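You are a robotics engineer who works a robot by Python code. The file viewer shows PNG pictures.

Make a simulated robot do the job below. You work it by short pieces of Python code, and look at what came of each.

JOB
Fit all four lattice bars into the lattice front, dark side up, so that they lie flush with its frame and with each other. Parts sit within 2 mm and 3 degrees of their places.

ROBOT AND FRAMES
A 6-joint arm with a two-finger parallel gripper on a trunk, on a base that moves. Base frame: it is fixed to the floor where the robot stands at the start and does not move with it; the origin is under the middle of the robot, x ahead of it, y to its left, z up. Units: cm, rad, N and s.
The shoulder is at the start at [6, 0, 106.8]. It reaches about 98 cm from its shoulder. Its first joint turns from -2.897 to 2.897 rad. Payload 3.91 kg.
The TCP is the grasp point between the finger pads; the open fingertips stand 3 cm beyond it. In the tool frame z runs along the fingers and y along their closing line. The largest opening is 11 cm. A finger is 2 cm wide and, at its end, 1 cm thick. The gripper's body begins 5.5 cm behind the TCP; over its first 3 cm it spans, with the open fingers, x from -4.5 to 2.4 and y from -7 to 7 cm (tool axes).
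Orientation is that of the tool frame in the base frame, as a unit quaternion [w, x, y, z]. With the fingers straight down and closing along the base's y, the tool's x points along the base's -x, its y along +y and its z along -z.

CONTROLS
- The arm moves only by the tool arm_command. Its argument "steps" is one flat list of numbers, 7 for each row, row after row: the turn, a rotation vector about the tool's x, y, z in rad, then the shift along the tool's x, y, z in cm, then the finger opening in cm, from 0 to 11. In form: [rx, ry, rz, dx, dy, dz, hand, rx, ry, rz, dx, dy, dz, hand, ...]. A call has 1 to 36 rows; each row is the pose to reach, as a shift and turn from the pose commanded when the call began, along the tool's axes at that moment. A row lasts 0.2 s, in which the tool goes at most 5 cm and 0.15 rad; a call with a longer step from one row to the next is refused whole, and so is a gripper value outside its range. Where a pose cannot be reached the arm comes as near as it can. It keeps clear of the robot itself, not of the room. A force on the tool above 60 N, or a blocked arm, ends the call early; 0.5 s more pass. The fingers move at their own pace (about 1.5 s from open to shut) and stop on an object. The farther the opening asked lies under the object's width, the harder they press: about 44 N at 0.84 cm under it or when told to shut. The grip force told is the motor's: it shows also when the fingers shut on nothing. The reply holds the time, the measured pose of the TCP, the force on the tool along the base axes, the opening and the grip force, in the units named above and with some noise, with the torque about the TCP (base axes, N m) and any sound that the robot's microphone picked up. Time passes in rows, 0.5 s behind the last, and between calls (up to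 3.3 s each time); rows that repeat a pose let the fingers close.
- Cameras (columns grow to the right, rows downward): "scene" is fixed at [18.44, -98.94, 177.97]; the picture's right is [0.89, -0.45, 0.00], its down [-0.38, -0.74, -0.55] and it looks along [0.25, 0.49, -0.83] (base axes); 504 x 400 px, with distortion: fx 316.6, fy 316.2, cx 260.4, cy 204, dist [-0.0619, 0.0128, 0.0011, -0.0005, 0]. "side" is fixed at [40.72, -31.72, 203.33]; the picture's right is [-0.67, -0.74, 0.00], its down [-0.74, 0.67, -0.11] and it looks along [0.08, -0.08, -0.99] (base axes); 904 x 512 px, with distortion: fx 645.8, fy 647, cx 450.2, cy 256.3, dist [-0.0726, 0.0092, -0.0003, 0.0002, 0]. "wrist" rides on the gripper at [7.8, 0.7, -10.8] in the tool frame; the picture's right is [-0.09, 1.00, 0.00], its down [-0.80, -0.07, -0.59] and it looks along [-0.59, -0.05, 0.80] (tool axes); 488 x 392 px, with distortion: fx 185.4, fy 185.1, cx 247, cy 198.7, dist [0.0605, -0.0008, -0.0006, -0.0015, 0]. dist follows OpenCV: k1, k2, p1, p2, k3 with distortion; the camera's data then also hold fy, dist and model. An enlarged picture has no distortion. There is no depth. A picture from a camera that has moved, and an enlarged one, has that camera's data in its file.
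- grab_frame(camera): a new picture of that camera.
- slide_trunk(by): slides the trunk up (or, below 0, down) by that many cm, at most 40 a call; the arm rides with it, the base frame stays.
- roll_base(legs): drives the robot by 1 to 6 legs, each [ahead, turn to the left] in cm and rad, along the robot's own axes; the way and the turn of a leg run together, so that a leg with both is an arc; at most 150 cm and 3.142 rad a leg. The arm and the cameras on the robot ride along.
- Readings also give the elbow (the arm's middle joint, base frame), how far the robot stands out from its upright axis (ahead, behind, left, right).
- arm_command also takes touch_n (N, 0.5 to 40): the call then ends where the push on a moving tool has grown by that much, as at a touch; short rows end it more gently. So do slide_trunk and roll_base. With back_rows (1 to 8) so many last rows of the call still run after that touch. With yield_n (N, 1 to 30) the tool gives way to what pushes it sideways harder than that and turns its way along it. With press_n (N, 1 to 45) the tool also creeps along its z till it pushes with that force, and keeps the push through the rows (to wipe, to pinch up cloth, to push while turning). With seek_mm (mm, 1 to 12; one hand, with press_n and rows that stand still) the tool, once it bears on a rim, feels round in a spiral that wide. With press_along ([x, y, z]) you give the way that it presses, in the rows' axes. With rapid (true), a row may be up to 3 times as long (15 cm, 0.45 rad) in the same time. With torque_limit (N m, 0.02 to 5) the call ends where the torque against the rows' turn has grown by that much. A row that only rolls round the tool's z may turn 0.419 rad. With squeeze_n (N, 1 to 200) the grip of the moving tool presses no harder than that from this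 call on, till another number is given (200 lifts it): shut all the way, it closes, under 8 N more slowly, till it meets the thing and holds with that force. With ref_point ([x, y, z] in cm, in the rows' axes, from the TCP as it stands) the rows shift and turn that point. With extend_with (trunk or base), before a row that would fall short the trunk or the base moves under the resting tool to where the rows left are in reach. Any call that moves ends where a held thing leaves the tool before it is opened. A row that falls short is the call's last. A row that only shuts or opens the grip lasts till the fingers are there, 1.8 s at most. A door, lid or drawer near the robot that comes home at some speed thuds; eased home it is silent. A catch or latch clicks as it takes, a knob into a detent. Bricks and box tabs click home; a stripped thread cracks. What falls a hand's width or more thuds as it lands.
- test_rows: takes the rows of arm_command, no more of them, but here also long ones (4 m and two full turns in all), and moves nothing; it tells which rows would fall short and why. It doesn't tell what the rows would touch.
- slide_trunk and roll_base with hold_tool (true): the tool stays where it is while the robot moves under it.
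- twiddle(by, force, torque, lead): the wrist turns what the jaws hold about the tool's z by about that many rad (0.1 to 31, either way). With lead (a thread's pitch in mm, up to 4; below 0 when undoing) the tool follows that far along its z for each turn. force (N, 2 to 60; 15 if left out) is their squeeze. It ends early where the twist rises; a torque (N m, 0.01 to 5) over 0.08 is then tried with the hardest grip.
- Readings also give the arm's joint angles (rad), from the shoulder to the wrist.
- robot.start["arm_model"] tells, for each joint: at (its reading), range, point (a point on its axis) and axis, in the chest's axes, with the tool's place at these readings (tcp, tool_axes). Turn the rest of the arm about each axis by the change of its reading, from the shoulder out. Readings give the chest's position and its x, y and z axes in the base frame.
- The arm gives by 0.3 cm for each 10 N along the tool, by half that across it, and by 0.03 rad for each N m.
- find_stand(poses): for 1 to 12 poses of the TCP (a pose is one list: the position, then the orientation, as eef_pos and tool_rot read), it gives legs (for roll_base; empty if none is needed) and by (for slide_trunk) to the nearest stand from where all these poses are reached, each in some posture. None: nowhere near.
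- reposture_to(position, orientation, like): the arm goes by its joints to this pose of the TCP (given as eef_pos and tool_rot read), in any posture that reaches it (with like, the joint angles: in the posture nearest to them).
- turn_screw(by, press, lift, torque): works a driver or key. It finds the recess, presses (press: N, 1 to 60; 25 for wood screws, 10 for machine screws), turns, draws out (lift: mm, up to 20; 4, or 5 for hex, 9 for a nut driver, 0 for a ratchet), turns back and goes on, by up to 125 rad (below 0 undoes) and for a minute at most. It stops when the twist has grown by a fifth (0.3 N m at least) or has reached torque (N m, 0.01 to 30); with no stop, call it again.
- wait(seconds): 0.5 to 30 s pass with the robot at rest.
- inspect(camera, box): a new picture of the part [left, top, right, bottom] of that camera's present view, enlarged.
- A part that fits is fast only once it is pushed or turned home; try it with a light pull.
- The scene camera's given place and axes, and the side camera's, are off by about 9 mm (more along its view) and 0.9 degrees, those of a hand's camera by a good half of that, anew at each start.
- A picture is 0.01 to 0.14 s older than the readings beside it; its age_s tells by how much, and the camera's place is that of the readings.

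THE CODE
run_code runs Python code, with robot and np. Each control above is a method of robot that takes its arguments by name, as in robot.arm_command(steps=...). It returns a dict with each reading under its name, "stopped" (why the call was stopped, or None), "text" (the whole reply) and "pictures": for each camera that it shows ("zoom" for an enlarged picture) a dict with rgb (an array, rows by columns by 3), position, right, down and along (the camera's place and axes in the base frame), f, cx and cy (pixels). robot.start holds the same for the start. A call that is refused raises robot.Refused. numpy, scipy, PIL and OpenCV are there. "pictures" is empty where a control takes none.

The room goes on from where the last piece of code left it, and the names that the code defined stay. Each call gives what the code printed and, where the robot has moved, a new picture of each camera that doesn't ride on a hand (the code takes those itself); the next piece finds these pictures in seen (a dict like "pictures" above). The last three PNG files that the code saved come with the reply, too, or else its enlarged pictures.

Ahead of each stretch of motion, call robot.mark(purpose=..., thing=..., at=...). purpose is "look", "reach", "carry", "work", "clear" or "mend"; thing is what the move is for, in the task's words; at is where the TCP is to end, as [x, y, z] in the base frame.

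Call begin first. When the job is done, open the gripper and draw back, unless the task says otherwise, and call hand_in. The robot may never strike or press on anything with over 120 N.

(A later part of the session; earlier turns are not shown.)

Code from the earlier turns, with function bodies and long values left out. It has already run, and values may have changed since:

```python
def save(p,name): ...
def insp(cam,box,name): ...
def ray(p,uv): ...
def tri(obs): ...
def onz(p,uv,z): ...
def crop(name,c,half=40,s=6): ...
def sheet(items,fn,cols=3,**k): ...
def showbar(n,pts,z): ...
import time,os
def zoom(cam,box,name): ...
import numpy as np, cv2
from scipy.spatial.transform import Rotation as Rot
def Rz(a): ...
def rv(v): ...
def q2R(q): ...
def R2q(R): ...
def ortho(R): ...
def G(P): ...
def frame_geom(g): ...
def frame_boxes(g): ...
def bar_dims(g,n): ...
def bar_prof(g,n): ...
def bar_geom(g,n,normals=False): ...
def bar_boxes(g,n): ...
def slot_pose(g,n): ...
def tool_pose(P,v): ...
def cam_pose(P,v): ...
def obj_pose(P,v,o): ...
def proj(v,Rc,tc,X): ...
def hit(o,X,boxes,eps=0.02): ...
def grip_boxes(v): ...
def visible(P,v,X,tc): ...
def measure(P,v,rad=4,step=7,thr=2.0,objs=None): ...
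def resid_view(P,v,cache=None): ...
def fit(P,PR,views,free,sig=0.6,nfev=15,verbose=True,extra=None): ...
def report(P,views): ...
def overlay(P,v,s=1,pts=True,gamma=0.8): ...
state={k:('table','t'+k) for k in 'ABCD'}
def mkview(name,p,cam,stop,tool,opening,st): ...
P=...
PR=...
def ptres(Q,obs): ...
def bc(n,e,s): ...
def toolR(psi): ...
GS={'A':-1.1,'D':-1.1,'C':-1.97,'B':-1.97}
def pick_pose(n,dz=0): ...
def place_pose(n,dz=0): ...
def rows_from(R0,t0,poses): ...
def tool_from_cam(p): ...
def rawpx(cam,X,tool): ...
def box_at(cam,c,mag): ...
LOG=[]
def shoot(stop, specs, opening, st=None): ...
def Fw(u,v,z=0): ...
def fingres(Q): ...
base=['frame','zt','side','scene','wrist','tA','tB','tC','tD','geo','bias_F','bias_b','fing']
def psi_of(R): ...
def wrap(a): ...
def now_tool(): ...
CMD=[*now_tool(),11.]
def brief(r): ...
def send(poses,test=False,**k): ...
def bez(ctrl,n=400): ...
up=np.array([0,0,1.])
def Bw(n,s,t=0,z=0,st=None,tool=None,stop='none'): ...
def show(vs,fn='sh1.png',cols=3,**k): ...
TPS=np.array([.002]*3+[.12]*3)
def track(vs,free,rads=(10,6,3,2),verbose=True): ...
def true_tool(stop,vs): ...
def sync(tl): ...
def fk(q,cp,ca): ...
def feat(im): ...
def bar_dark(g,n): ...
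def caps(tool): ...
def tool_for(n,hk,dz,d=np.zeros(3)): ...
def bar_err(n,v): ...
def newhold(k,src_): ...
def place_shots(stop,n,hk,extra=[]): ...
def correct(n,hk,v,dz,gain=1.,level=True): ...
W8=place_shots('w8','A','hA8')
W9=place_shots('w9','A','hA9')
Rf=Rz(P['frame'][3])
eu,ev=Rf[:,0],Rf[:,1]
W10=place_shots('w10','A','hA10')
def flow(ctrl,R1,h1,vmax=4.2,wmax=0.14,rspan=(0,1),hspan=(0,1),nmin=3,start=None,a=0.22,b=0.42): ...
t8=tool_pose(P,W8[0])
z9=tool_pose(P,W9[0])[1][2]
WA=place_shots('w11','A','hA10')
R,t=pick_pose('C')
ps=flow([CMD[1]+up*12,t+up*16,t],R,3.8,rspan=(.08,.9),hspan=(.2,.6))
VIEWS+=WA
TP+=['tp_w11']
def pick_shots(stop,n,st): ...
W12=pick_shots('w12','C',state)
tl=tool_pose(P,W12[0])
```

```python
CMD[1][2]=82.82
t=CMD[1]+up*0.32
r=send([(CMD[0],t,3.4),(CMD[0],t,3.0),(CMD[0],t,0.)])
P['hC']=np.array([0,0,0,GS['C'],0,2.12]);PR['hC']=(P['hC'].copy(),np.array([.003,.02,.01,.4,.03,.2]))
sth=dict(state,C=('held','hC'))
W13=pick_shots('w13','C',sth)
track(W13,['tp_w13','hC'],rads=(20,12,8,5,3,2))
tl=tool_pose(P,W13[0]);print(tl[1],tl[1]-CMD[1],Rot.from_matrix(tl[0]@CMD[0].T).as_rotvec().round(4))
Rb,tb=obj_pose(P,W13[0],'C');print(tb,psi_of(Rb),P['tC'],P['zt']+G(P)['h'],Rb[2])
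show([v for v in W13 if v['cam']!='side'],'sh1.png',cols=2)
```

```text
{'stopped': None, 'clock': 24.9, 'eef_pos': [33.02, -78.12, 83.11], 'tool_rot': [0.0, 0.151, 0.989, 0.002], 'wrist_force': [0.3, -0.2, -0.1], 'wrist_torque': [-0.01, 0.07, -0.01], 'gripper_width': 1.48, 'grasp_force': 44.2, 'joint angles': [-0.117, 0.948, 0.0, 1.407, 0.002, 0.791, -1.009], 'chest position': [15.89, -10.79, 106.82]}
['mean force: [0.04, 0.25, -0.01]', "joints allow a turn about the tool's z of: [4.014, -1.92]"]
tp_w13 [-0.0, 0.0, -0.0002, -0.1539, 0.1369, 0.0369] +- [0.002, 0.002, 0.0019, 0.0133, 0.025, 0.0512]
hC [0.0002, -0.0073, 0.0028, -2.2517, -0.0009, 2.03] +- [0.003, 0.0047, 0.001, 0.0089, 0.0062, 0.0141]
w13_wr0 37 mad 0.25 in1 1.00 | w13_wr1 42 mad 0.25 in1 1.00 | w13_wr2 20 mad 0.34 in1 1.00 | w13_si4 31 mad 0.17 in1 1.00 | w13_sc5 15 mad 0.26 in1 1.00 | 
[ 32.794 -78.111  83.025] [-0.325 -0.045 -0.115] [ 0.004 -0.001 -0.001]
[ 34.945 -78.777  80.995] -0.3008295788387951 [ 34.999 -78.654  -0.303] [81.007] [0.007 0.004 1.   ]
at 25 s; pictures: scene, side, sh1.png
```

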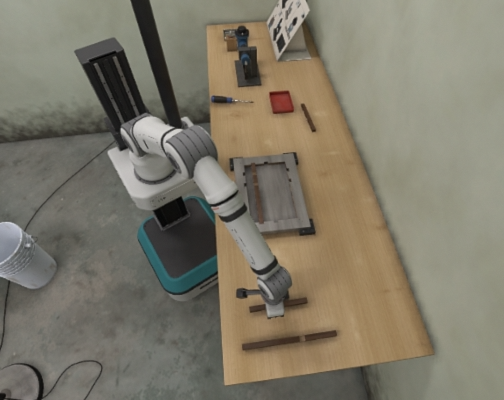

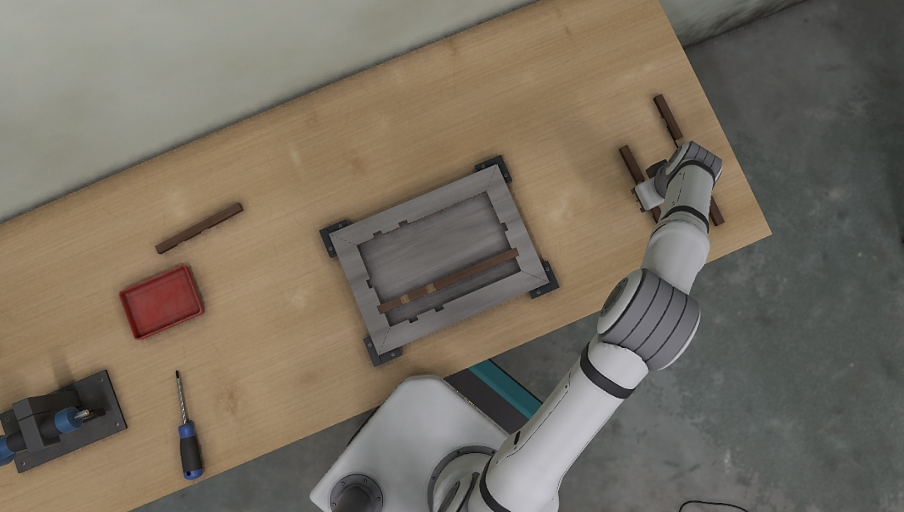

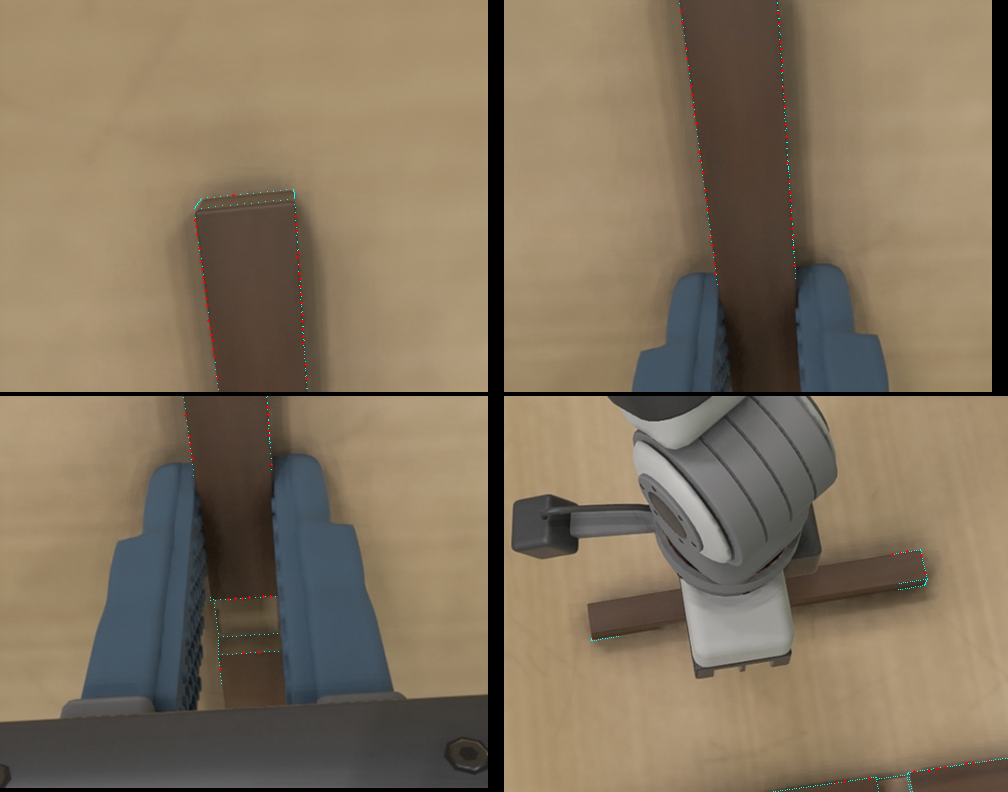

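```python
def frame_shots(stop,st):
    vs=shoot(stop,[('side',Fw(4,6),6),('side',Fw(24,6),6),('side',Fw(6,14),6),('scene',Fw(4,7),6),('scene',Fw(22,7),6)],LOG[-1]['gripper_width'],st)
    for v in vs: v['caps']=caps(v['tool']);v['objs']=['F']+[k for k in st if st[k][0]=='in']
    return vs
F13=frame_shots('w13',sth)
for v in F13: v['name']+='f';measure(P,v,rad=3)
PR['iA']=(np.zeros(6),np.array([.002,.001,.01,.1,.1,.1]))
VIEWS+=W12+W13+F13;TP+=['tp_w12','tp_w13']
t0=time.time()
SD=fit(P,PR,VIEWS,base+TP+['hA','hA5','hC','iA'],extra=fingres,nfev=10,verbose=False);print(time.time()-t0)
for k in base+['iA','hC','tp_w13']: print(k,P[k].round(4).tolist())
report(P,F13);bar_err('A',F13[0])
R,t=tool_for('C','hC',1.7)
ps=flow([CMD[1]+up*12,t+up*10,t],R,0,vmax=4.0,rspan=(.1,.85))
print(len(ps),np.array([p[1] for p in ps]),send(ps,test=True)['text'])
show(F13[:2],'sh2.png',cols=1,pts=False)
```

```text
45.086413621902466
frame [48.1672, -24.6734, 82.7513, -1.9075]
zt [79.7237]
side [0.0011, 0.005, 0.0033, -0.2055, -0.3242, -0.55]
scene [-0.0091, -0.0053, -0.0078, -0.3909, -1.7335, 1.621]
wrist [0.0082, -0.0003, -0.0048, 0.6503, -0.0709, -0.3843]
tA [66.5699, -53.187, -1.8091]
tB [87.3023, -9.6652, -1.8157]
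tC [35.0704, -78.7079, -0.3016]
tD [33.1566, -89.521, 2.8164]
geo [26.5652, 16.583, 3.9862, 1.6583, 0.8297, 4.4957, 9.6907, 3.7006, 8.8938, 1.283, 1.5759, 0.0407, 1.6738]
bias_F [0.0348]
bias_b [-0.1136]
fing [0.9439, 5.4997, 3.0343, 0.0118]
iA [0.0, -0.0003, 0.0002, -0.0173, 0.0172, -0.0478]
hC [0.0001, -0.0073, 0.0038, -2.2306, 0.0024, 2.0232]
tp_w13 [-0.0, 0.0, -0.0002, -0.0623, 0.0787, 0.0275]
w13_si0f 272 mad 0.22 in1 0.93 | w13_si1f 215 mad 0.08 in1 1.00 | w13_si2f 226 mad 0.14 in1 0.97 | w13_sc3f 206 mad 0.13 in1 1.00 | w13_sc4f 179 mad 0.13 in1 1.00 | 
A err (along,across,up): notch end [-0.017  0.014 -0.052] mid [-0.017  0.017 -0.048] far end [-0.017  0.02  -0.044] rot [ 0. -0.  0.]
21 [[ 33.12  -78.064  83.295]
 [ 33.178 -77.924  84.263]
 [ 33.591 -76.913  86.219]
 [ 34.602 -74.445  88.331]
 [ 35.962 -71.122  89.97 ]
 [ 37.406 -67.593  91.126]
 [ 38.883 -63.986  91.956]
 [ 40.376 -60.337  92.542]
 [ 41.879 -56.665  92.926]
 [ 43.387 -52.981  93.126]
 [ 44.897 -49.293  93.145]
 [ 46.406 -45.607  92.972]
 [ 47.899 -41.959  92.577]
 [ 49.301 -38.535  91.934]
 [ 50.516 -35.567  91.04 ]
 [ 51.46  -33.26   89.919]
 [ 52.07  -31.769  88.666]
 [ 52.345 -31.099  87.53 ]
 [ 52.412 -30.935  86.814]
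 [ 52.418 -30.919  86.531]
 [ 52.419 -30.918  86.491]] every row is in reach
at 25 s; pictures: scene, side, sh2.png
```

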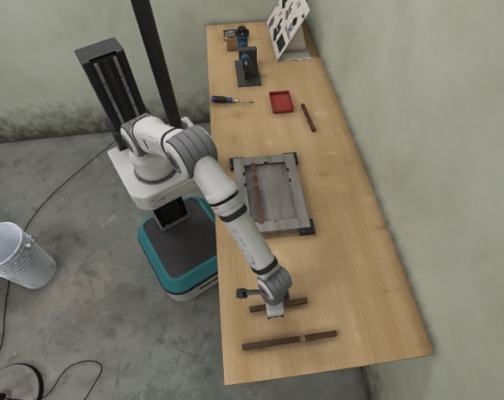

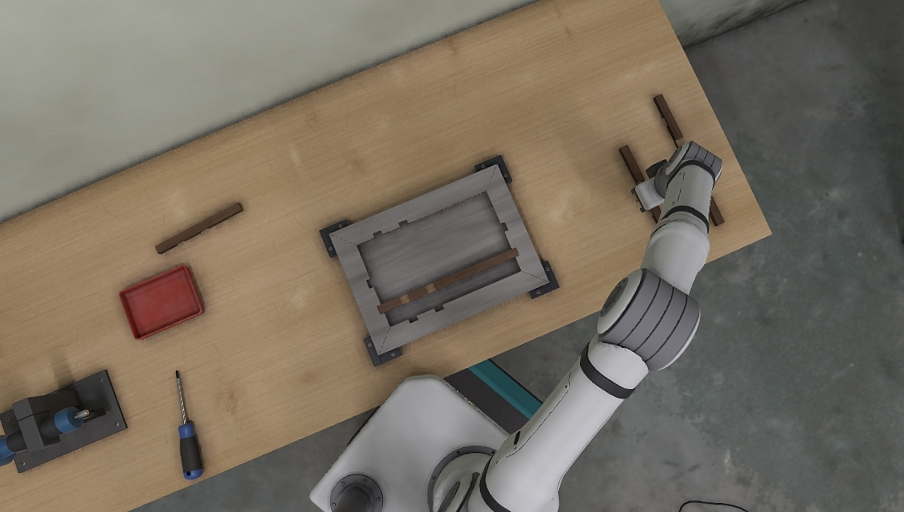

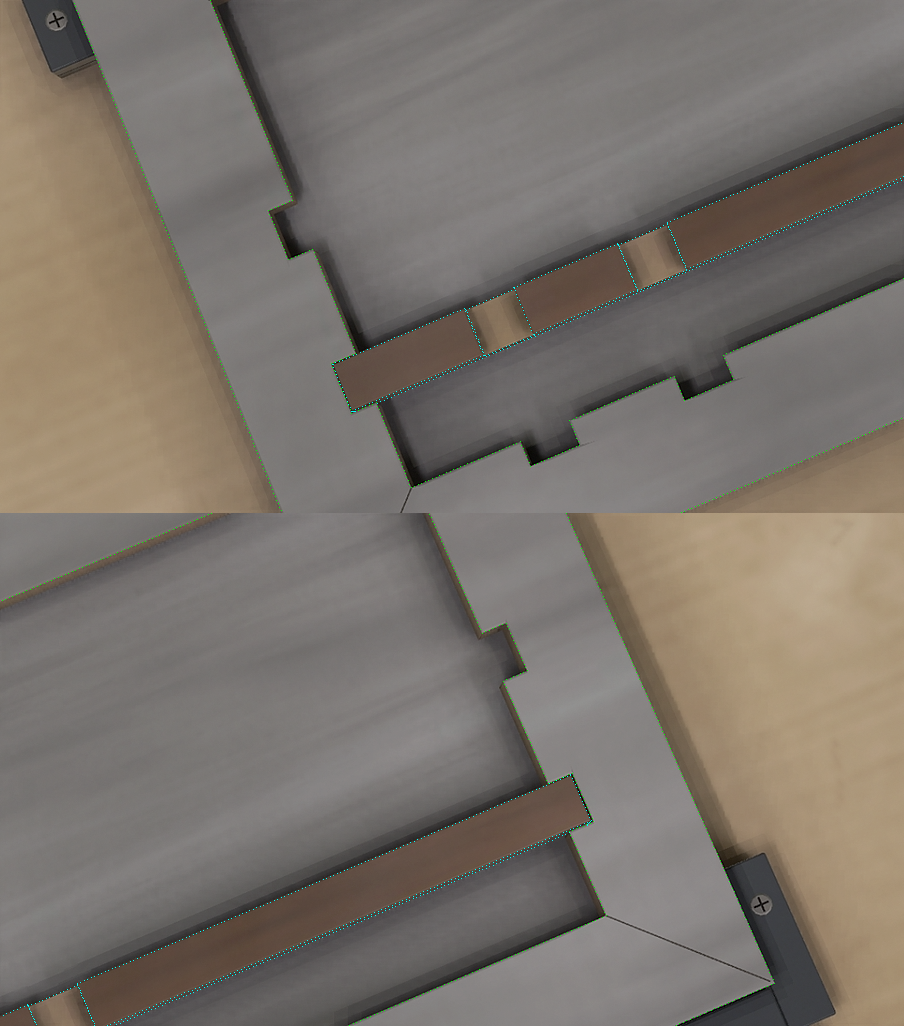

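```python
P['hC0']=P['hC'].copy();P['hC0'][1]=-0.001;P['hC0'][5]=2.06
R,t=tool_for('C','hC0',1.7)
ps=flow([CMD[1]+up*12,t+up*10,t],R,0,vmax=4.0,rspan=(.1,.85))
robot.mark(purpose='carry',thing='short lattice bar with one upper and one lower notch',at=[float(x) for x in tool_for('C','hC0',0)[1]])
r=send(ps)
newhold('hC14','hC0')
W14=place_shots('w14','C','hC14')
track(W14,['tp_w14','hC14'],rads=(12,8,5,3,2));bar_err('C',W14[0])
tl=tool_pose(P,W14[0]);print(tl[1],tl[1]-CMD[1],Rot.from_matrix(tl[0]@CMD[0].T).as_rotvec().round(4))
show([v for v in W14 if v['cam']!='side'],cols=4);show([v for v in W14 if v['cam']=='side'],'sh2.png',cols=1)
```

```text
{'stopped': None, 'clock': 29.5, 'eef_pos': [52.38, -31.01, 86.87], 'tool_rot': [0.0, 0.172, 0.985, 0.002], 'wrist_force': [-0.2, 0.9, -0.2], 'wrist_torque': [-0.02, 0.0, -0.01], 'gripper_width': 1.48, 'grasp_force': 44.0, 'joint angles': [-1.047, 0.476, 0.0, 2.302, 0.01, 0.361, -0.049], 'chest position': [15.88, -10.75, 106.82]}
["joints allow a turn about the tool's z of: [2.967, -2.967]"]
tp_w14 [0.0013, -0.0008, 0.0003, -0.1492, 0.0085, 0.039] +- [0.0003, 0.0009, 0.0002, 0.0041, 0.0022, 0.0045]
hC14 [0.0001, -0.002, 0.0017, -2.2512, -0.0064, 2.0345] +- [0.0029, 0.0017, 0.0004, 0.007, 0.0026, 0.0087]
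w14_wr0 100 mad 0.11 in1 0.99 | w14_wr1 97 mad 0.20 in1 0.99 | w14_wr2 48 mad 0.26 in1 1.00 | w14_wr3 133 mad 0.21 in1 0.99 | w14_wr4 109 mad 0.11 in1 1.00 | w14_wr5 87 mad 0.17 in1 0.98 | w14_wr6 97 mad 0.09 in1 1.00 | w14_wr7 4 mad 0.09 in1 1.00 | w14_si8 149 mad 0.19 in1 1.00 | w14_si9 66 mad 0.08 in1 1.00 | w14_sc10 131 mad 0.24 in1 1.00 | w14_sc11 115 mad 0.18 in1 1.00 | 
C err (along,across,up): notch end [-0.064 -0.229  2.027] mid [-0.064 -0.265  2.062] far end [-0.064 -0.301  2.096] rot [ 0.004 -0.004 -0.004]
[ 52.232 -31.131  86.843] [-0.174 -0.217  0.33 ] [ 0.003 -0.004 -0.002]
at 30 s; pictures: scene, side, sh2.png
```

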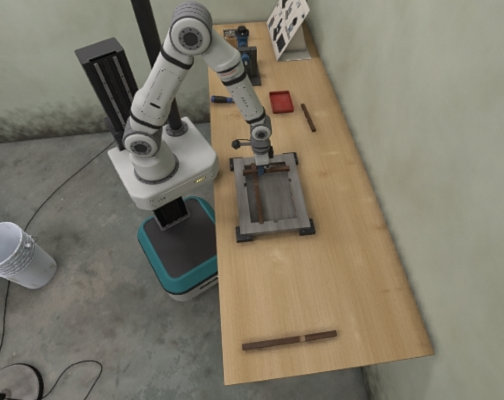

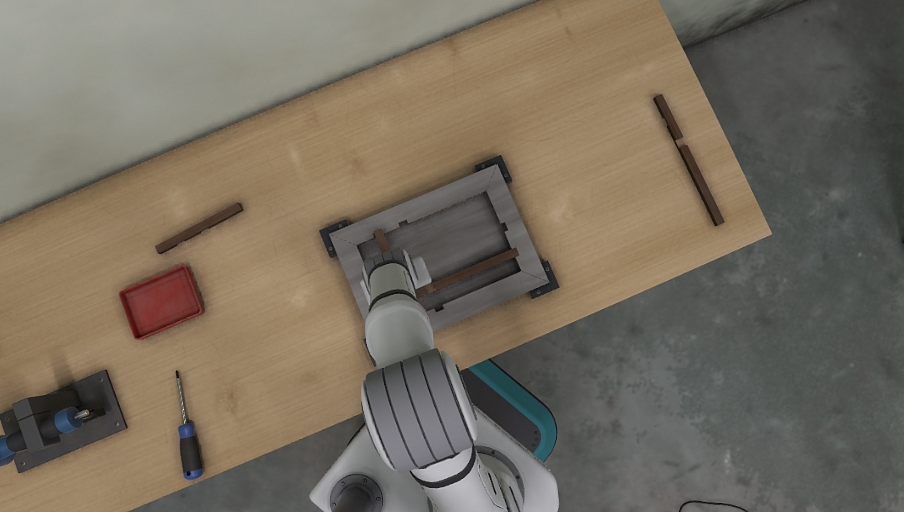

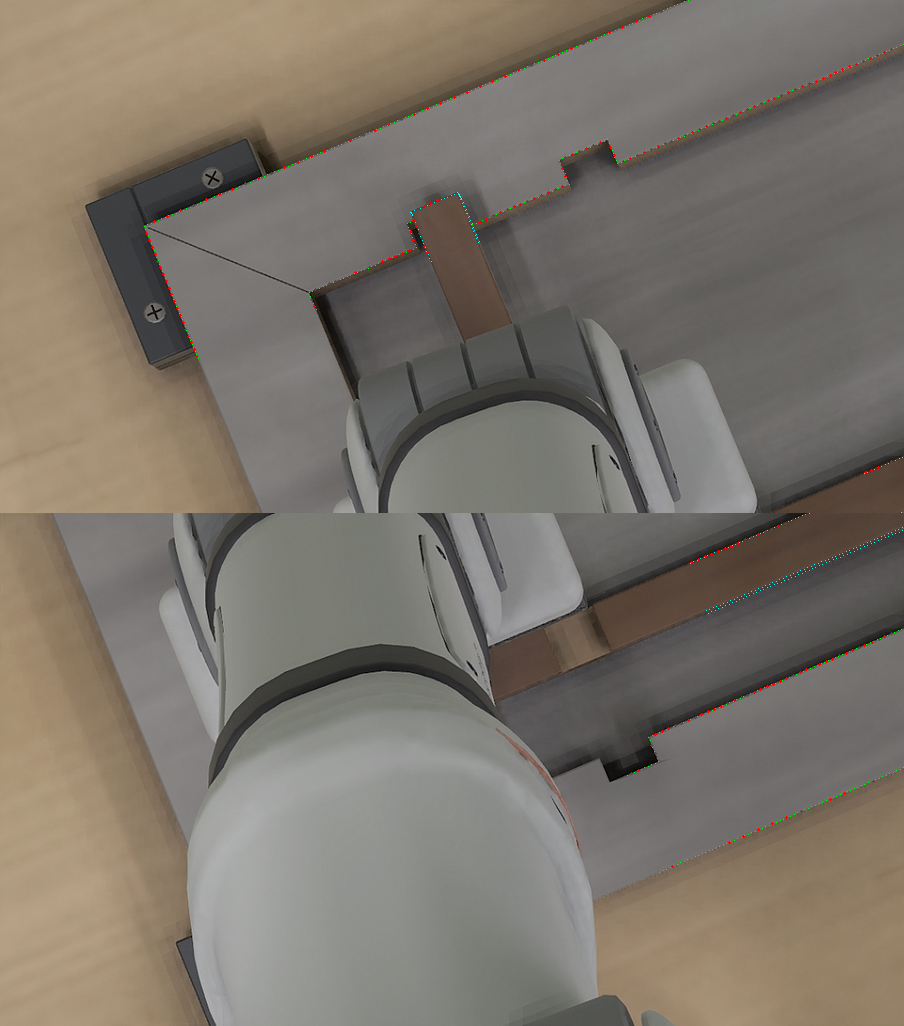

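```python
def tool_for(n,hk,dz,d=np.zeros(3),R=None):
    c,y=slot_pose(G(P),n);f=P['frame'];Rb=Rz(f[3]+y);tb=f[:3]+Rz(f[3])@(c+d)+up*dz
    a=P[hk];Rh=np.diag([-1.,1,-1])@rv([0,a[1],a[2]])
    if R is None: R=Rb@Rh.T
    else: R=Rz(wrap(psi_of(Rb)-psi_of(R@Rh)))@R
    return R,tb+up*(-0.65)-R@(a[3:]+np.array([0,0,0.65]))
def correct(n,hk,v,dz,d=np.zeros(3),level=False):
    tl=tool_pose(P,v);sync(tl);R,t=tool_for(n,hk,dz,d,None if level else tl[0])
    print('corr',t-tl[1],Rot.from_matrix(R@tl[0].T).as_rotvec().round(4))
    return R,t
def look(stop,n,prev,rads=(8,5,3,2),loose=False):
    hk='h'+n+stop[1:];newhold(hk,prev)
    if loose: PR[hk][1][1]=.05
    vs=place_shots(stop,n,hk);track(vs,['tp_'+stop,hk],rads=rads,verbose=False);bar_err(n,vs[0]);print(P[hk].round(4));report(P,vs)
    tl=tool_pose(P,vs[0]);print('true-cmd',tl[1]-CMD[1],Rot.from_matrix(tl[0]@CMD[0].T).as_rotvec().round(4))
    return vs,hk
dA=np.array([-0.008,0.008,0])
R,t=correct('C','hC14',W14[0],1.45,dA)
r=send(flow([t+up*.2,t],R,0,nmin=4))
W15,hk=look('w15','C','hC14')
show([W15[i] for i in (0,1,10,11)],cols=2,pts=False)
```

```text
corr [ 0.157  0.225 -0.612] [ 0.    -0.     0.004]
{'stopped': None, 'clock': 30.8, 'eef_pos': [52.47, -30.93, 86.24], 'tool_rot': [0.001, 0.167, 0.986, 0.001], 'wrist_force': [0.4, 0.1, 0.3], 'wrist_torque': [0.01, 0.01, -0.01], 'gripper_width': 1.48, 'grasp_force': 44.1, 'joint angles': [-1.054, 0.494, 0.0, 2.302, 0.01, 0.344, -0.049], 'chest position': [15.89, -10.76, 106.82]}
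["joints allow a turn about the tool's z of: [2.967, -2.967]"]
C err (along,across,up): notch end [-0.026  0.013  1.345] mid [-0.026  0.057  1.367] far end [-0.027  0.1    1.389] rot [ 0.003 -0.002  0.005]
[ 0.    -0.001  0.002 -2.249 -0.004  2.026]
w15_wr0 96 mad 0.13 in1 0.97 | w15_wr1 102 mad 0.23 in1 0.98 | w15_wr2 64 mad 0.25 in1 0.98 | w15_wr3 128 mad 0.21 in1 0.99 | w15_wr4 102 mad 0.13 in1 1.00 | w15_wr5 68 mad 0.16 in1 1.00 | w15_wr6 86 mad 0.09 in1 1.00 | w15_si8 146 mad 0.17 in1 1.00 | w15_si9 73 mad 0.08 in1 1.00 | w15_sc10 134 mad 0.22 in1 1.00 | w15_sc11 127 mad 0.09 in1 1.00 | 
true-cmd [-0.017  0.046 -0.09 ] [-0.     0.001  0.005]
at 31 s; pictures: scene, side, sh1.png
```

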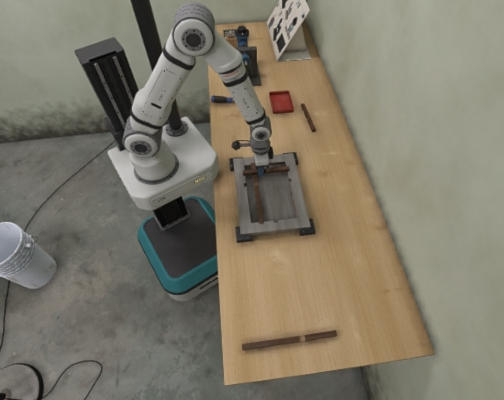

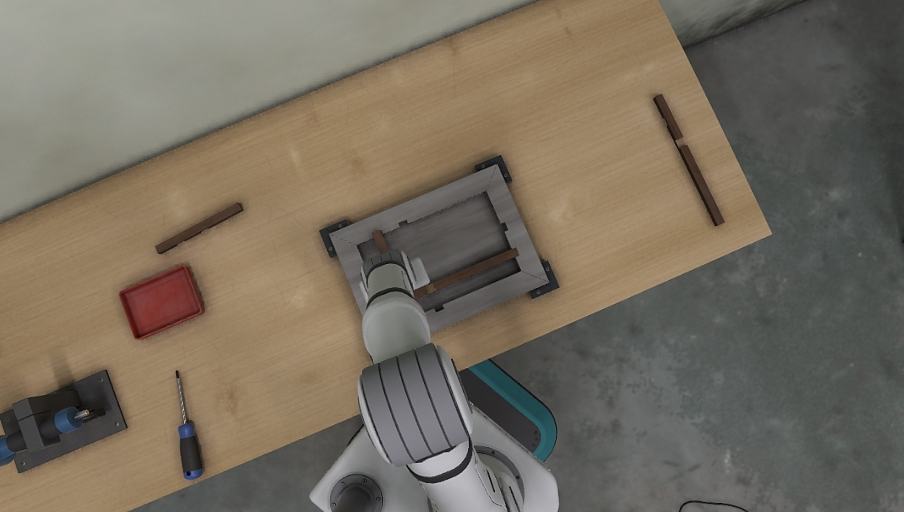

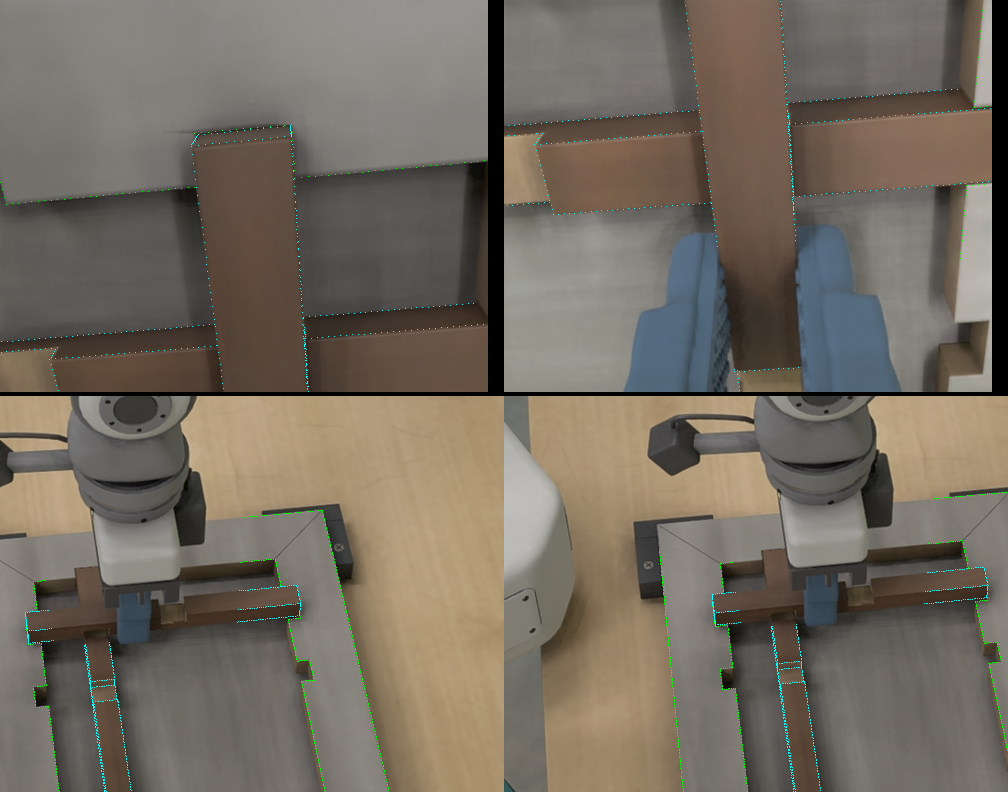

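```python
R,t=correct('C',hk,W15[0],1.39,dA)
r=send(flow([t],R,0,nmin=2))
W16,hk=look('w16','C',hk)
show([W16[8]],pts=False,cols=1)
```

```text
corr [ 0.021 -0.047  0.023] [-0.    -0.    -0.005]
{'stopped': None, 'clock': 31.6, 'eef_pos': [52.42, -30.92, 86.19], 'tool_rot': [0.001, 0.171, 0.985, 0.002], 'wrist_force': [-0.2, 1.2, 0.2], 'wrist_torque': [0.01, -0.07, 0.08], 'gripper_width': 1.48, 'grasp_force': 44.1, 'joint angles': [-1.052, 0.497, 0.0, 2.3, 0.01, 0.342, -0.044], 'chest position': [15.89, -10.76, 106.82]}
["joints allow a turn about the tool's z of: [2.967, -2.967]"]
C err (along,across,up): notch end [-0.01  -0.005  1.308] mid [-0.01  -0.042  1.321] far end [-0.01  -0.08   1.333] rot [ 0.003 -0.001 -0.004]
[-0.001 -0.     0.003 -2.235  0.001  2.012]
w16_wr0 98 mad 0.12 in1 1.00 | w16_wr1 101 mad 0.29 in1 0.99 | w16_wr2 58 mad 0.31 in1 1.00 | w16_wr3 134 mad 0.24 in1 0.99 | w16_wr4 94 mad 0.13 in1 0.99 | w16_wr5 73 mad 0.13 in1 0.99 | w16_wr6 90 mad 0.10 in1 1.00 | w16_wr7 1 mad 0.20 in1 1.00 | w16_si8 151 mad 0.19 in1 0.98 | w16_si9 65 mad 0.11 in1 1.00 | w16_sc10 135 mad 0.13 in1 1.00 | w16_sc11 111 mad 0.15 in1 1.00 | 
true-cmd [-0.019 -0.042 -0.084] [ 0.001 -0.    -0.005]
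at 32 s; pictures: scene, side, sh1.png
```

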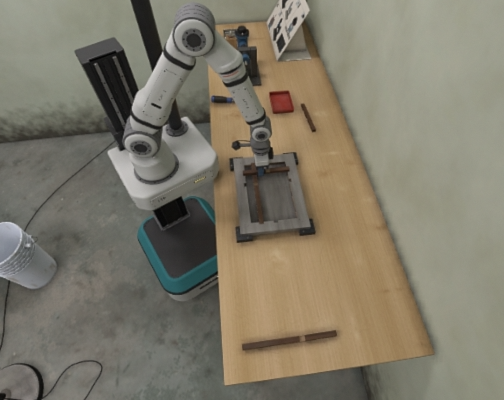

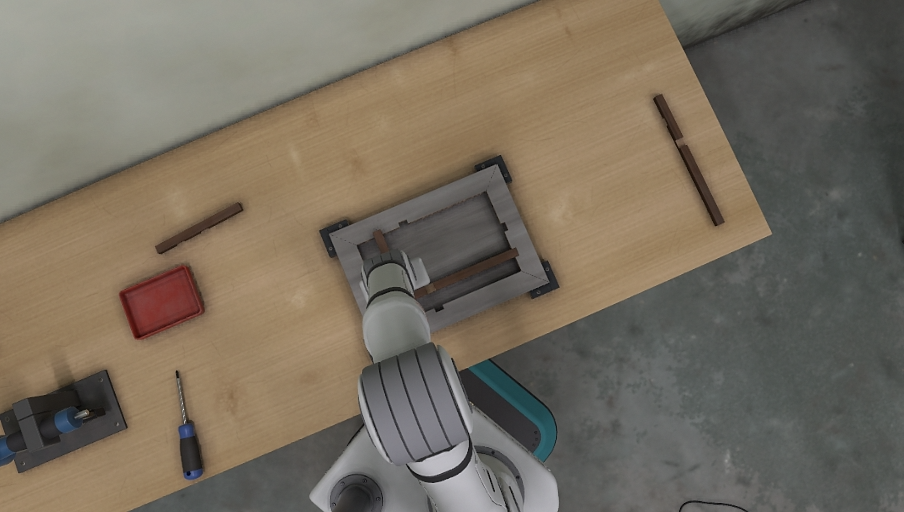

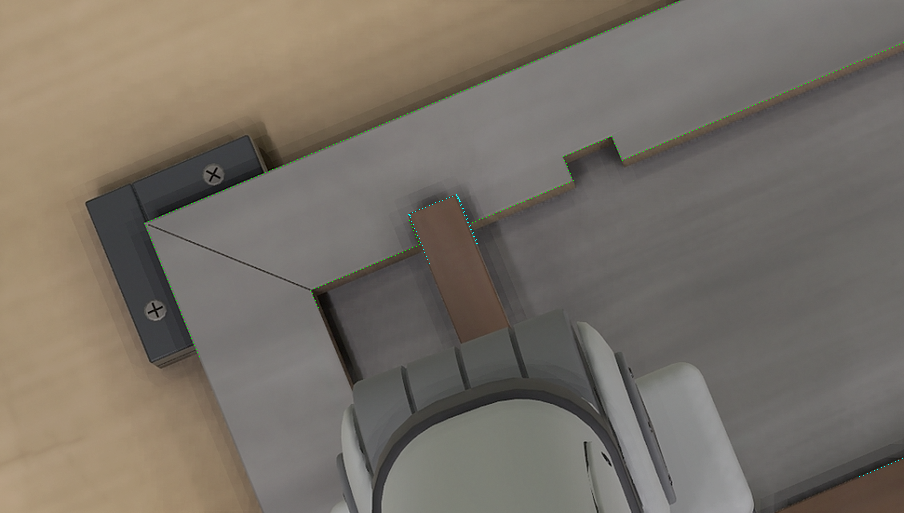

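```python
tl=tool_pose(P,W16[0]);sync(tl)
Rb,tb=obj_pose(P,W16[0],'C');piv=tb+Rb@np.array([-9.08,0,0])
def about(tl,piv,a,dz,sh=np.zeros(3)): return (Rz(a)@tl[0],piv+Rz(a)@(tl[1]-piv)-up*dz+sh,0.)
ps=[about(tl,piv,a,d,0.01*ev) for a,d in ((.002,.05),(.0045,.12),(.007,.2),(.006,.32),(.0045,.5),(.004,.7),(.004,.9),(.004,1.1),(.004,1.3),(.004,1.45))]
r=send(ps,touch_n=6)
W17,hk=look('w17','C',hk,rads=(14,8,5,3,2),loose=True)
show([W17[i] for i in (0,1,10,11)],cols=2,pts=False);show([W17[8]],'sh2.png',pts=False,cols=1)
```

```text
{'stopped': None, 'clock': 34.0, 'eef_pos': [52.54, -30.85, 84.82], 'tool_rot': [0.0, 0.167, 0.986, 0.002], 'wrist_force': [-1.4, 0.2, 2.0], 'wrist_torque': [-0.02, -0.08, -0.05], 'gripper_width': 1.48, 'grasp_force': 43.6, 'joint angles': [-1.052, 0.532, 0.0, 2.297, 0.014, 0.314, -0.054], 'chest position': [15.89, -10.76, 106.83]}
["joints allow a turn about the tool's z of: [2.967, -2.967]"]
C err (along,across,up): notch end [ 0.014 -0.023 -0.031] mid [ 0.014  0.002 -0.031] far end [ 0.014  0.027 -0.03 ] rot [ 0.004 -0.     0.003]
[ 0.    -0.002  0.001 -2.253 -0.005  2.032]
w17_wr0 112 mad 0.14 in1 0.99 | w17_wr1 103 mad 0.27 in1 0.96 | w17_wr2 74 mad 0.20 in1 0.97 | w17_wr3 127 mad 0.22 in1 1.00 | w17_wr4 85 mad 0.16 in1 1.00 | w17_wr5 71 mad 0.13 in1 1.00 | w17_wr6 75 mad 0.08 in1 1.00 | w17_si8 153 mad 0.17 in1 1.00 | w17_si9 64 mad 0.12 in1 1.00 | w17_sc10 137 mad 0.14 in1 1.00 | w17_sc11 107 mad 0.17 in1 1.00 | 
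true-cmd [ 0.004 -0.     0.126] [0.001 0.003 0.005]
at 34 s; pictures: scene, side, sh1.png, sh2.png
```

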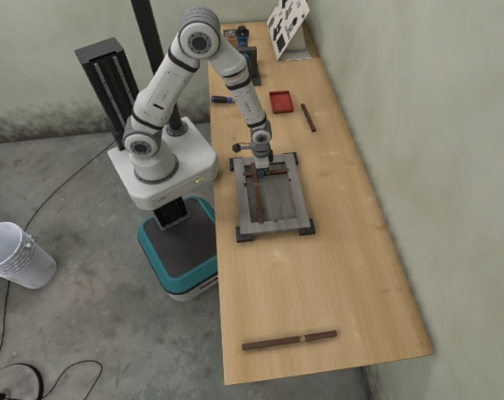

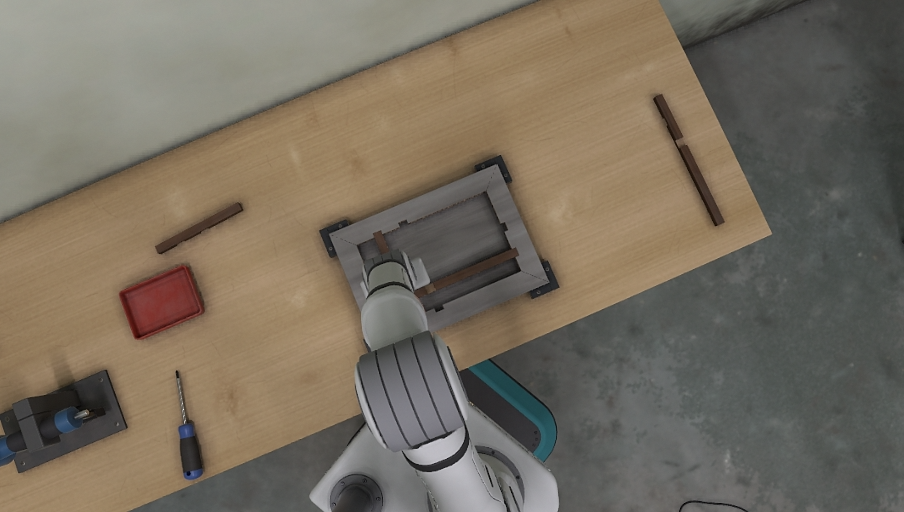

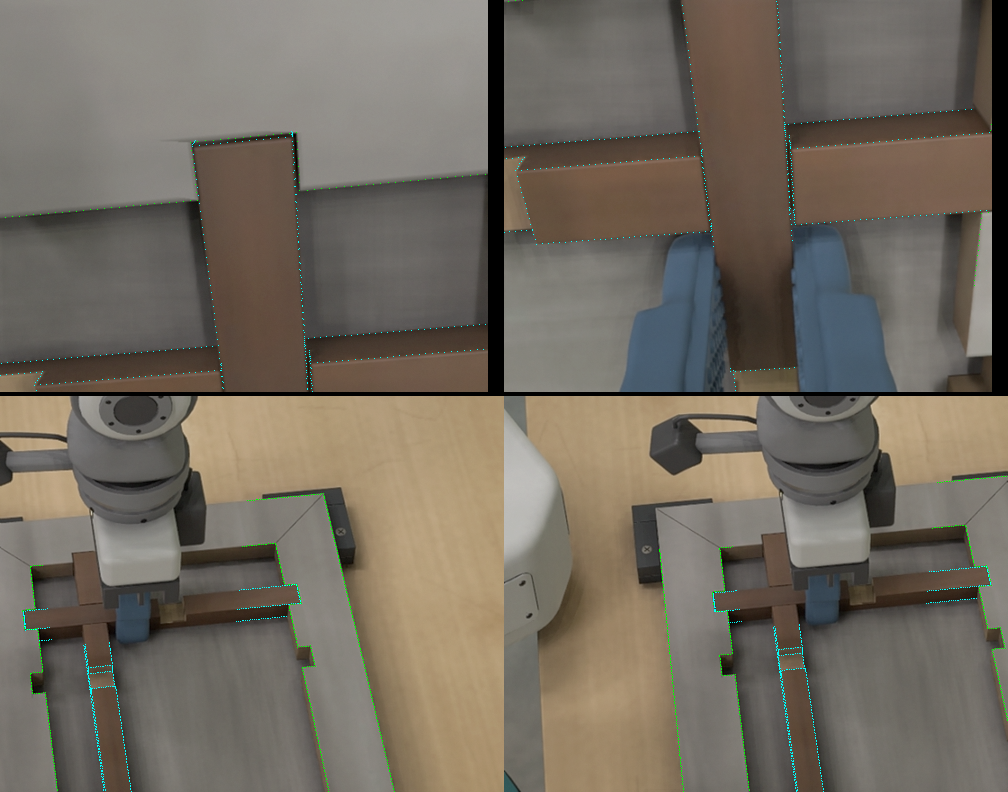

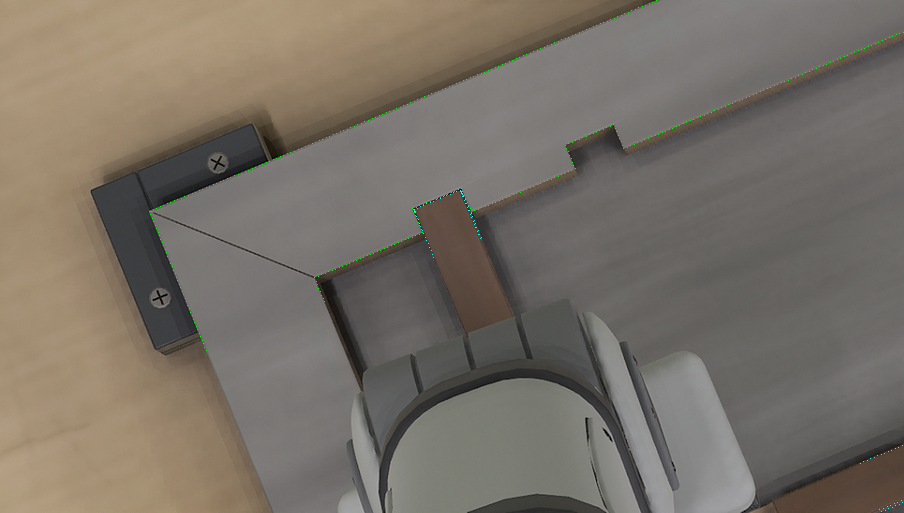

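```python
def prof(n,a,b,lo=0.,hi=1.):
    uu=np.linspace(0,1,1001);vel=np.where(uu<a,np.sin(np.pi/2*uu/a)**2,np.where(uu>1-b,np.sin(np.pi/2*(1-uu)/b)**2,1));ee=np.cumsum(vel);ee=(ee-ee[0])/(ee[-1]-ee[0])
    return np.interp((np.arange(n+1)/n-lo)/(hi-lo),uu,ee)
def flow2(ctrl,R1,h1,dpsi,vmax=4.2,wmax=0.147,rt=(0.1,0.9),ht=(.2,.6),start=None):
    R0,t0,h0=start or CMD;C=bez([t0]+list(ctrl));s=np.r_[0,np.cumsum(np.linalg.norm(np.diff(C,axis=0),axis=1))];L=s[-1]
    w=Rot.from_matrix((Rz(dpsi)@R0).T@R1).as_rotvec();assert np.linalg.norm(w)<.06
    for n in range(4,36):
        e=prof(n,.22,.42);er=prof(n,.1,.12,*rt);eh=prof(n,.2,.2,*ht)
        T=np.stack([np.interp(e*L,s,C[:,i]) for i in range(3)],1)
        if np.linalg.norm(np.diff(T,axis=0),axis=1).max()<=vmax and np.diff(er).max()*abs(dpsi)<=wmax: break
    return [(Rz(dpsi*er[i])@R0@rv(w*er[i]),T[i],float(h0+(h1-h0)*eh[i])) for i in range(1,n+1)]
robot.mark(purpose='clear',thing='short lattice bar with one upper and one lower notch',at=[float(x) for x in CMD[1]+up*.1])
r=send([(CMD[0],CMD[1]+up*.1,3.2)])
state['C']=('in','iC');P['iC']=np.array([0,0,0.002,0,0.014,-0.03]);PR['iC']=PR['iA']
R,t=pick_pose('D',0.45);t=t+np.array([0.1,-0.15,0])
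dpsi=wrap(psi_of(R)-psi_of(CMD[0]));dpsi-=2*np.pi*(dpsi>0);print(dpsi)
ps=flow2([CMD[1]+up*14,t+up*17,t],R,3.8,dpsi,rt=(.11,.9))
print(len(ps));print(np.array([np.r_[p[1],psi_of(p[0]),p[2]] for p in ps]),send(ps,test=True)['text'])
```

```text
{'stopped': None, 'clock': 34.8, 'eef_pos': [52.58, -30.7, 84.89], 'tool_rot': [0.0, 0.167, 0.986, 0.002], 'wrist_force': [0.1, 0.3, -0.2], 'wrist_torque': [0.01, 0.0, 0.0], 'gripper_width': 3.18, 'grasp_force': 0.1, 'joint angles': [-1.054, 0.531, 0.0, 2.297, 0.012, 0.316, -0.052], 'chest position': [15.89, -10.76, 106.82]}
["joints allow a turn about the tool's z of: [2.967, -2.967]"]
-3.12748209806892
31
[[ 52.391 -30.926  84.792   2.802   3.2  ]
 [ 52.385 -30.948  85.196   2.802   3.2  ]
 [ 52.324 -31.147  86.185   2.802   3.2  ]
 [ 52.087 -31.92   87.739   2.798   3.2  ]
 [ 51.575 -33.594  89.5     2.737   3.2  ]
 [ 50.817 -36.068  91.108   2.605   3.2  ]
 [ 49.922 -38.993  92.415   2.461   3.204]
 [ 48.984 -42.057  93.417   2.318   3.237]
 [ 48.027 -45.182  94.187   2.174   3.295]
 [ 47.059 -48.343  94.775   2.031   3.355]
 [ 46.084 -51.527  95.21    1.887   3.416]
 [ 45.105 -54.725  95.507   1.744   3.476]
 [ 44.123 -57.932  95.679   1.6     3.537]
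 [ 43.141 -61.143  95.727   1.457   3.597]
 [ 42.158 -64.353  95.653   1.313   3.658]
 [ 41.176 -67.558  95.451   1.17    3.718]
 [ 40.198 -70.752  95.11    1.026   3.773]
 [ 39.226 -73.928  94.614   0.883   3.798]
 [ 38.269 -77.055  93.939   0.739   3.8  ]
 [ 37.355 -80.04   93.072   0.596   3.8  ]
 [ 36.518 -82.773  92.009   0.452   3.8  ]
 [ 35.792 -85.147  90.76    0.309   3.8  ]
 [ 35.204 -87.066  89.364   0.165   3.8  ]
 [ 34.777 -88.46   87.9     0.022   3.8  ]
 [ 34.511 -89.329  86.505  -0.122   3.8  ]
 [ 34.375 -89.774  85.326  -0.25    3.8  ]
 [ 34.32  -89.955  84.454  -0.316   3.8  ]
 [ 34.303 -90.01   83.895  -0.325   3.8  ]
 [ 34.299 -90.021  83.6    -0.325   3.8  ]
 [ 34.299 -90.022  83.489  -0.325   3.8  ]
 [ 34.299 -90.023  83.474  -0.325   3.8  ]] every row is in reach
at 35 s; pictures: scene, side
```

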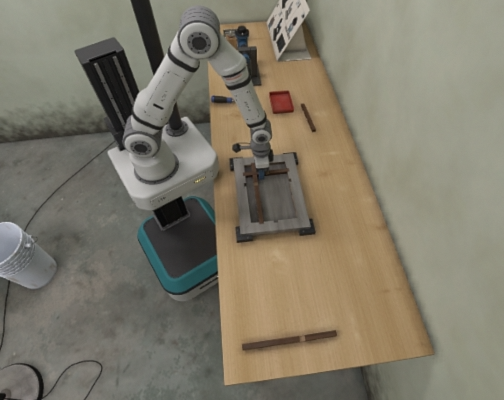

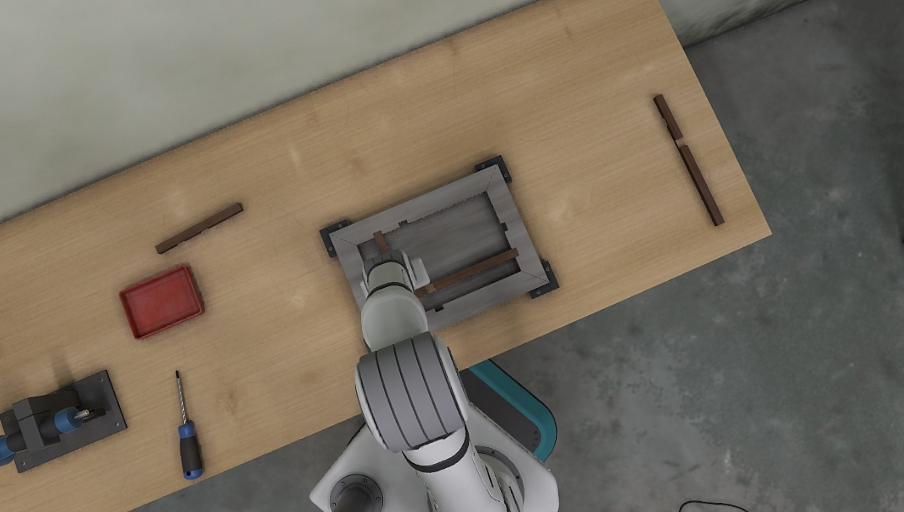

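```python
ps=flow2([CMD[1]+up*14,t+up*17,t],R,3.8,dpsi,rt=(.09,.86));print(len(ps))
robot.mark(purpose='reach',thing='long lattice bar with one upper and one lower notch',at=[float(x) for x in t])
r=send(ps)
W18=pick_shots('w18','D',state)
for v in W18: v['objs']=['D']
track(W18,['tp_w18'],rads=(20,14,8,5,3,2))
tl=tool_pose(P,W18[0]);print(tl[1],tl[1]-CMD[1],Rot.from_matrix(tl[0]@CMD[0].T).as_rotvec().round(4),pick_pose('D')[1])
show([v for v in W18 if v['cam']!='side'],'sh1.png',cols=2)
```

```text
32
{'stopped': None, 'clock': 41.6, 'eef_pos': [34.51, -89.79, 83.58], 'tool_rot': [0.0, 0.987, -0.161, -0.001], 'wrist_force': [0.8, -0.2, -0.4], 'wrist_torque': [-0.02, -0.03, -0.02], 'gripper_width': 3.66, 'grasp_force': 0.0, 'joint angles': [-0.098, 1.288, 0.0, 0.665, -0.002, 1.19, 2.131], 'chest position': [15.89, -10.79, 106.82]}
["joints allow a turn about the tool's z of: [0.873, -5.061]"]
tp_w18 [-0.0, 0.0001, -0.0008, 0.1706, -0.1485, 0.0264] +- [0.002, 0.0019, 0.0005, 0.0172, 0.0088, 0.0323]
w18_wr0 44 mad 0.22 in1 0.98 | w18_wr1 45 mad 0.25 in1 1.00 | w18_wr2 45 mad 0.22 in1 0.98 | w18_si3 17 mad 0.12 in1 1.00 | w18_si4 5 mad 0.22 in1 1.00 | w18_sc5 21 mad 0.27 in1 1.00 | 
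[ 34.55  -89.962  83.563] [0.251 0.06  0.089] [0.002 0.003 0.005] [ 34.199 -89.873  83.024]
at 42 s; pictures: scene, side, sh1.png
```

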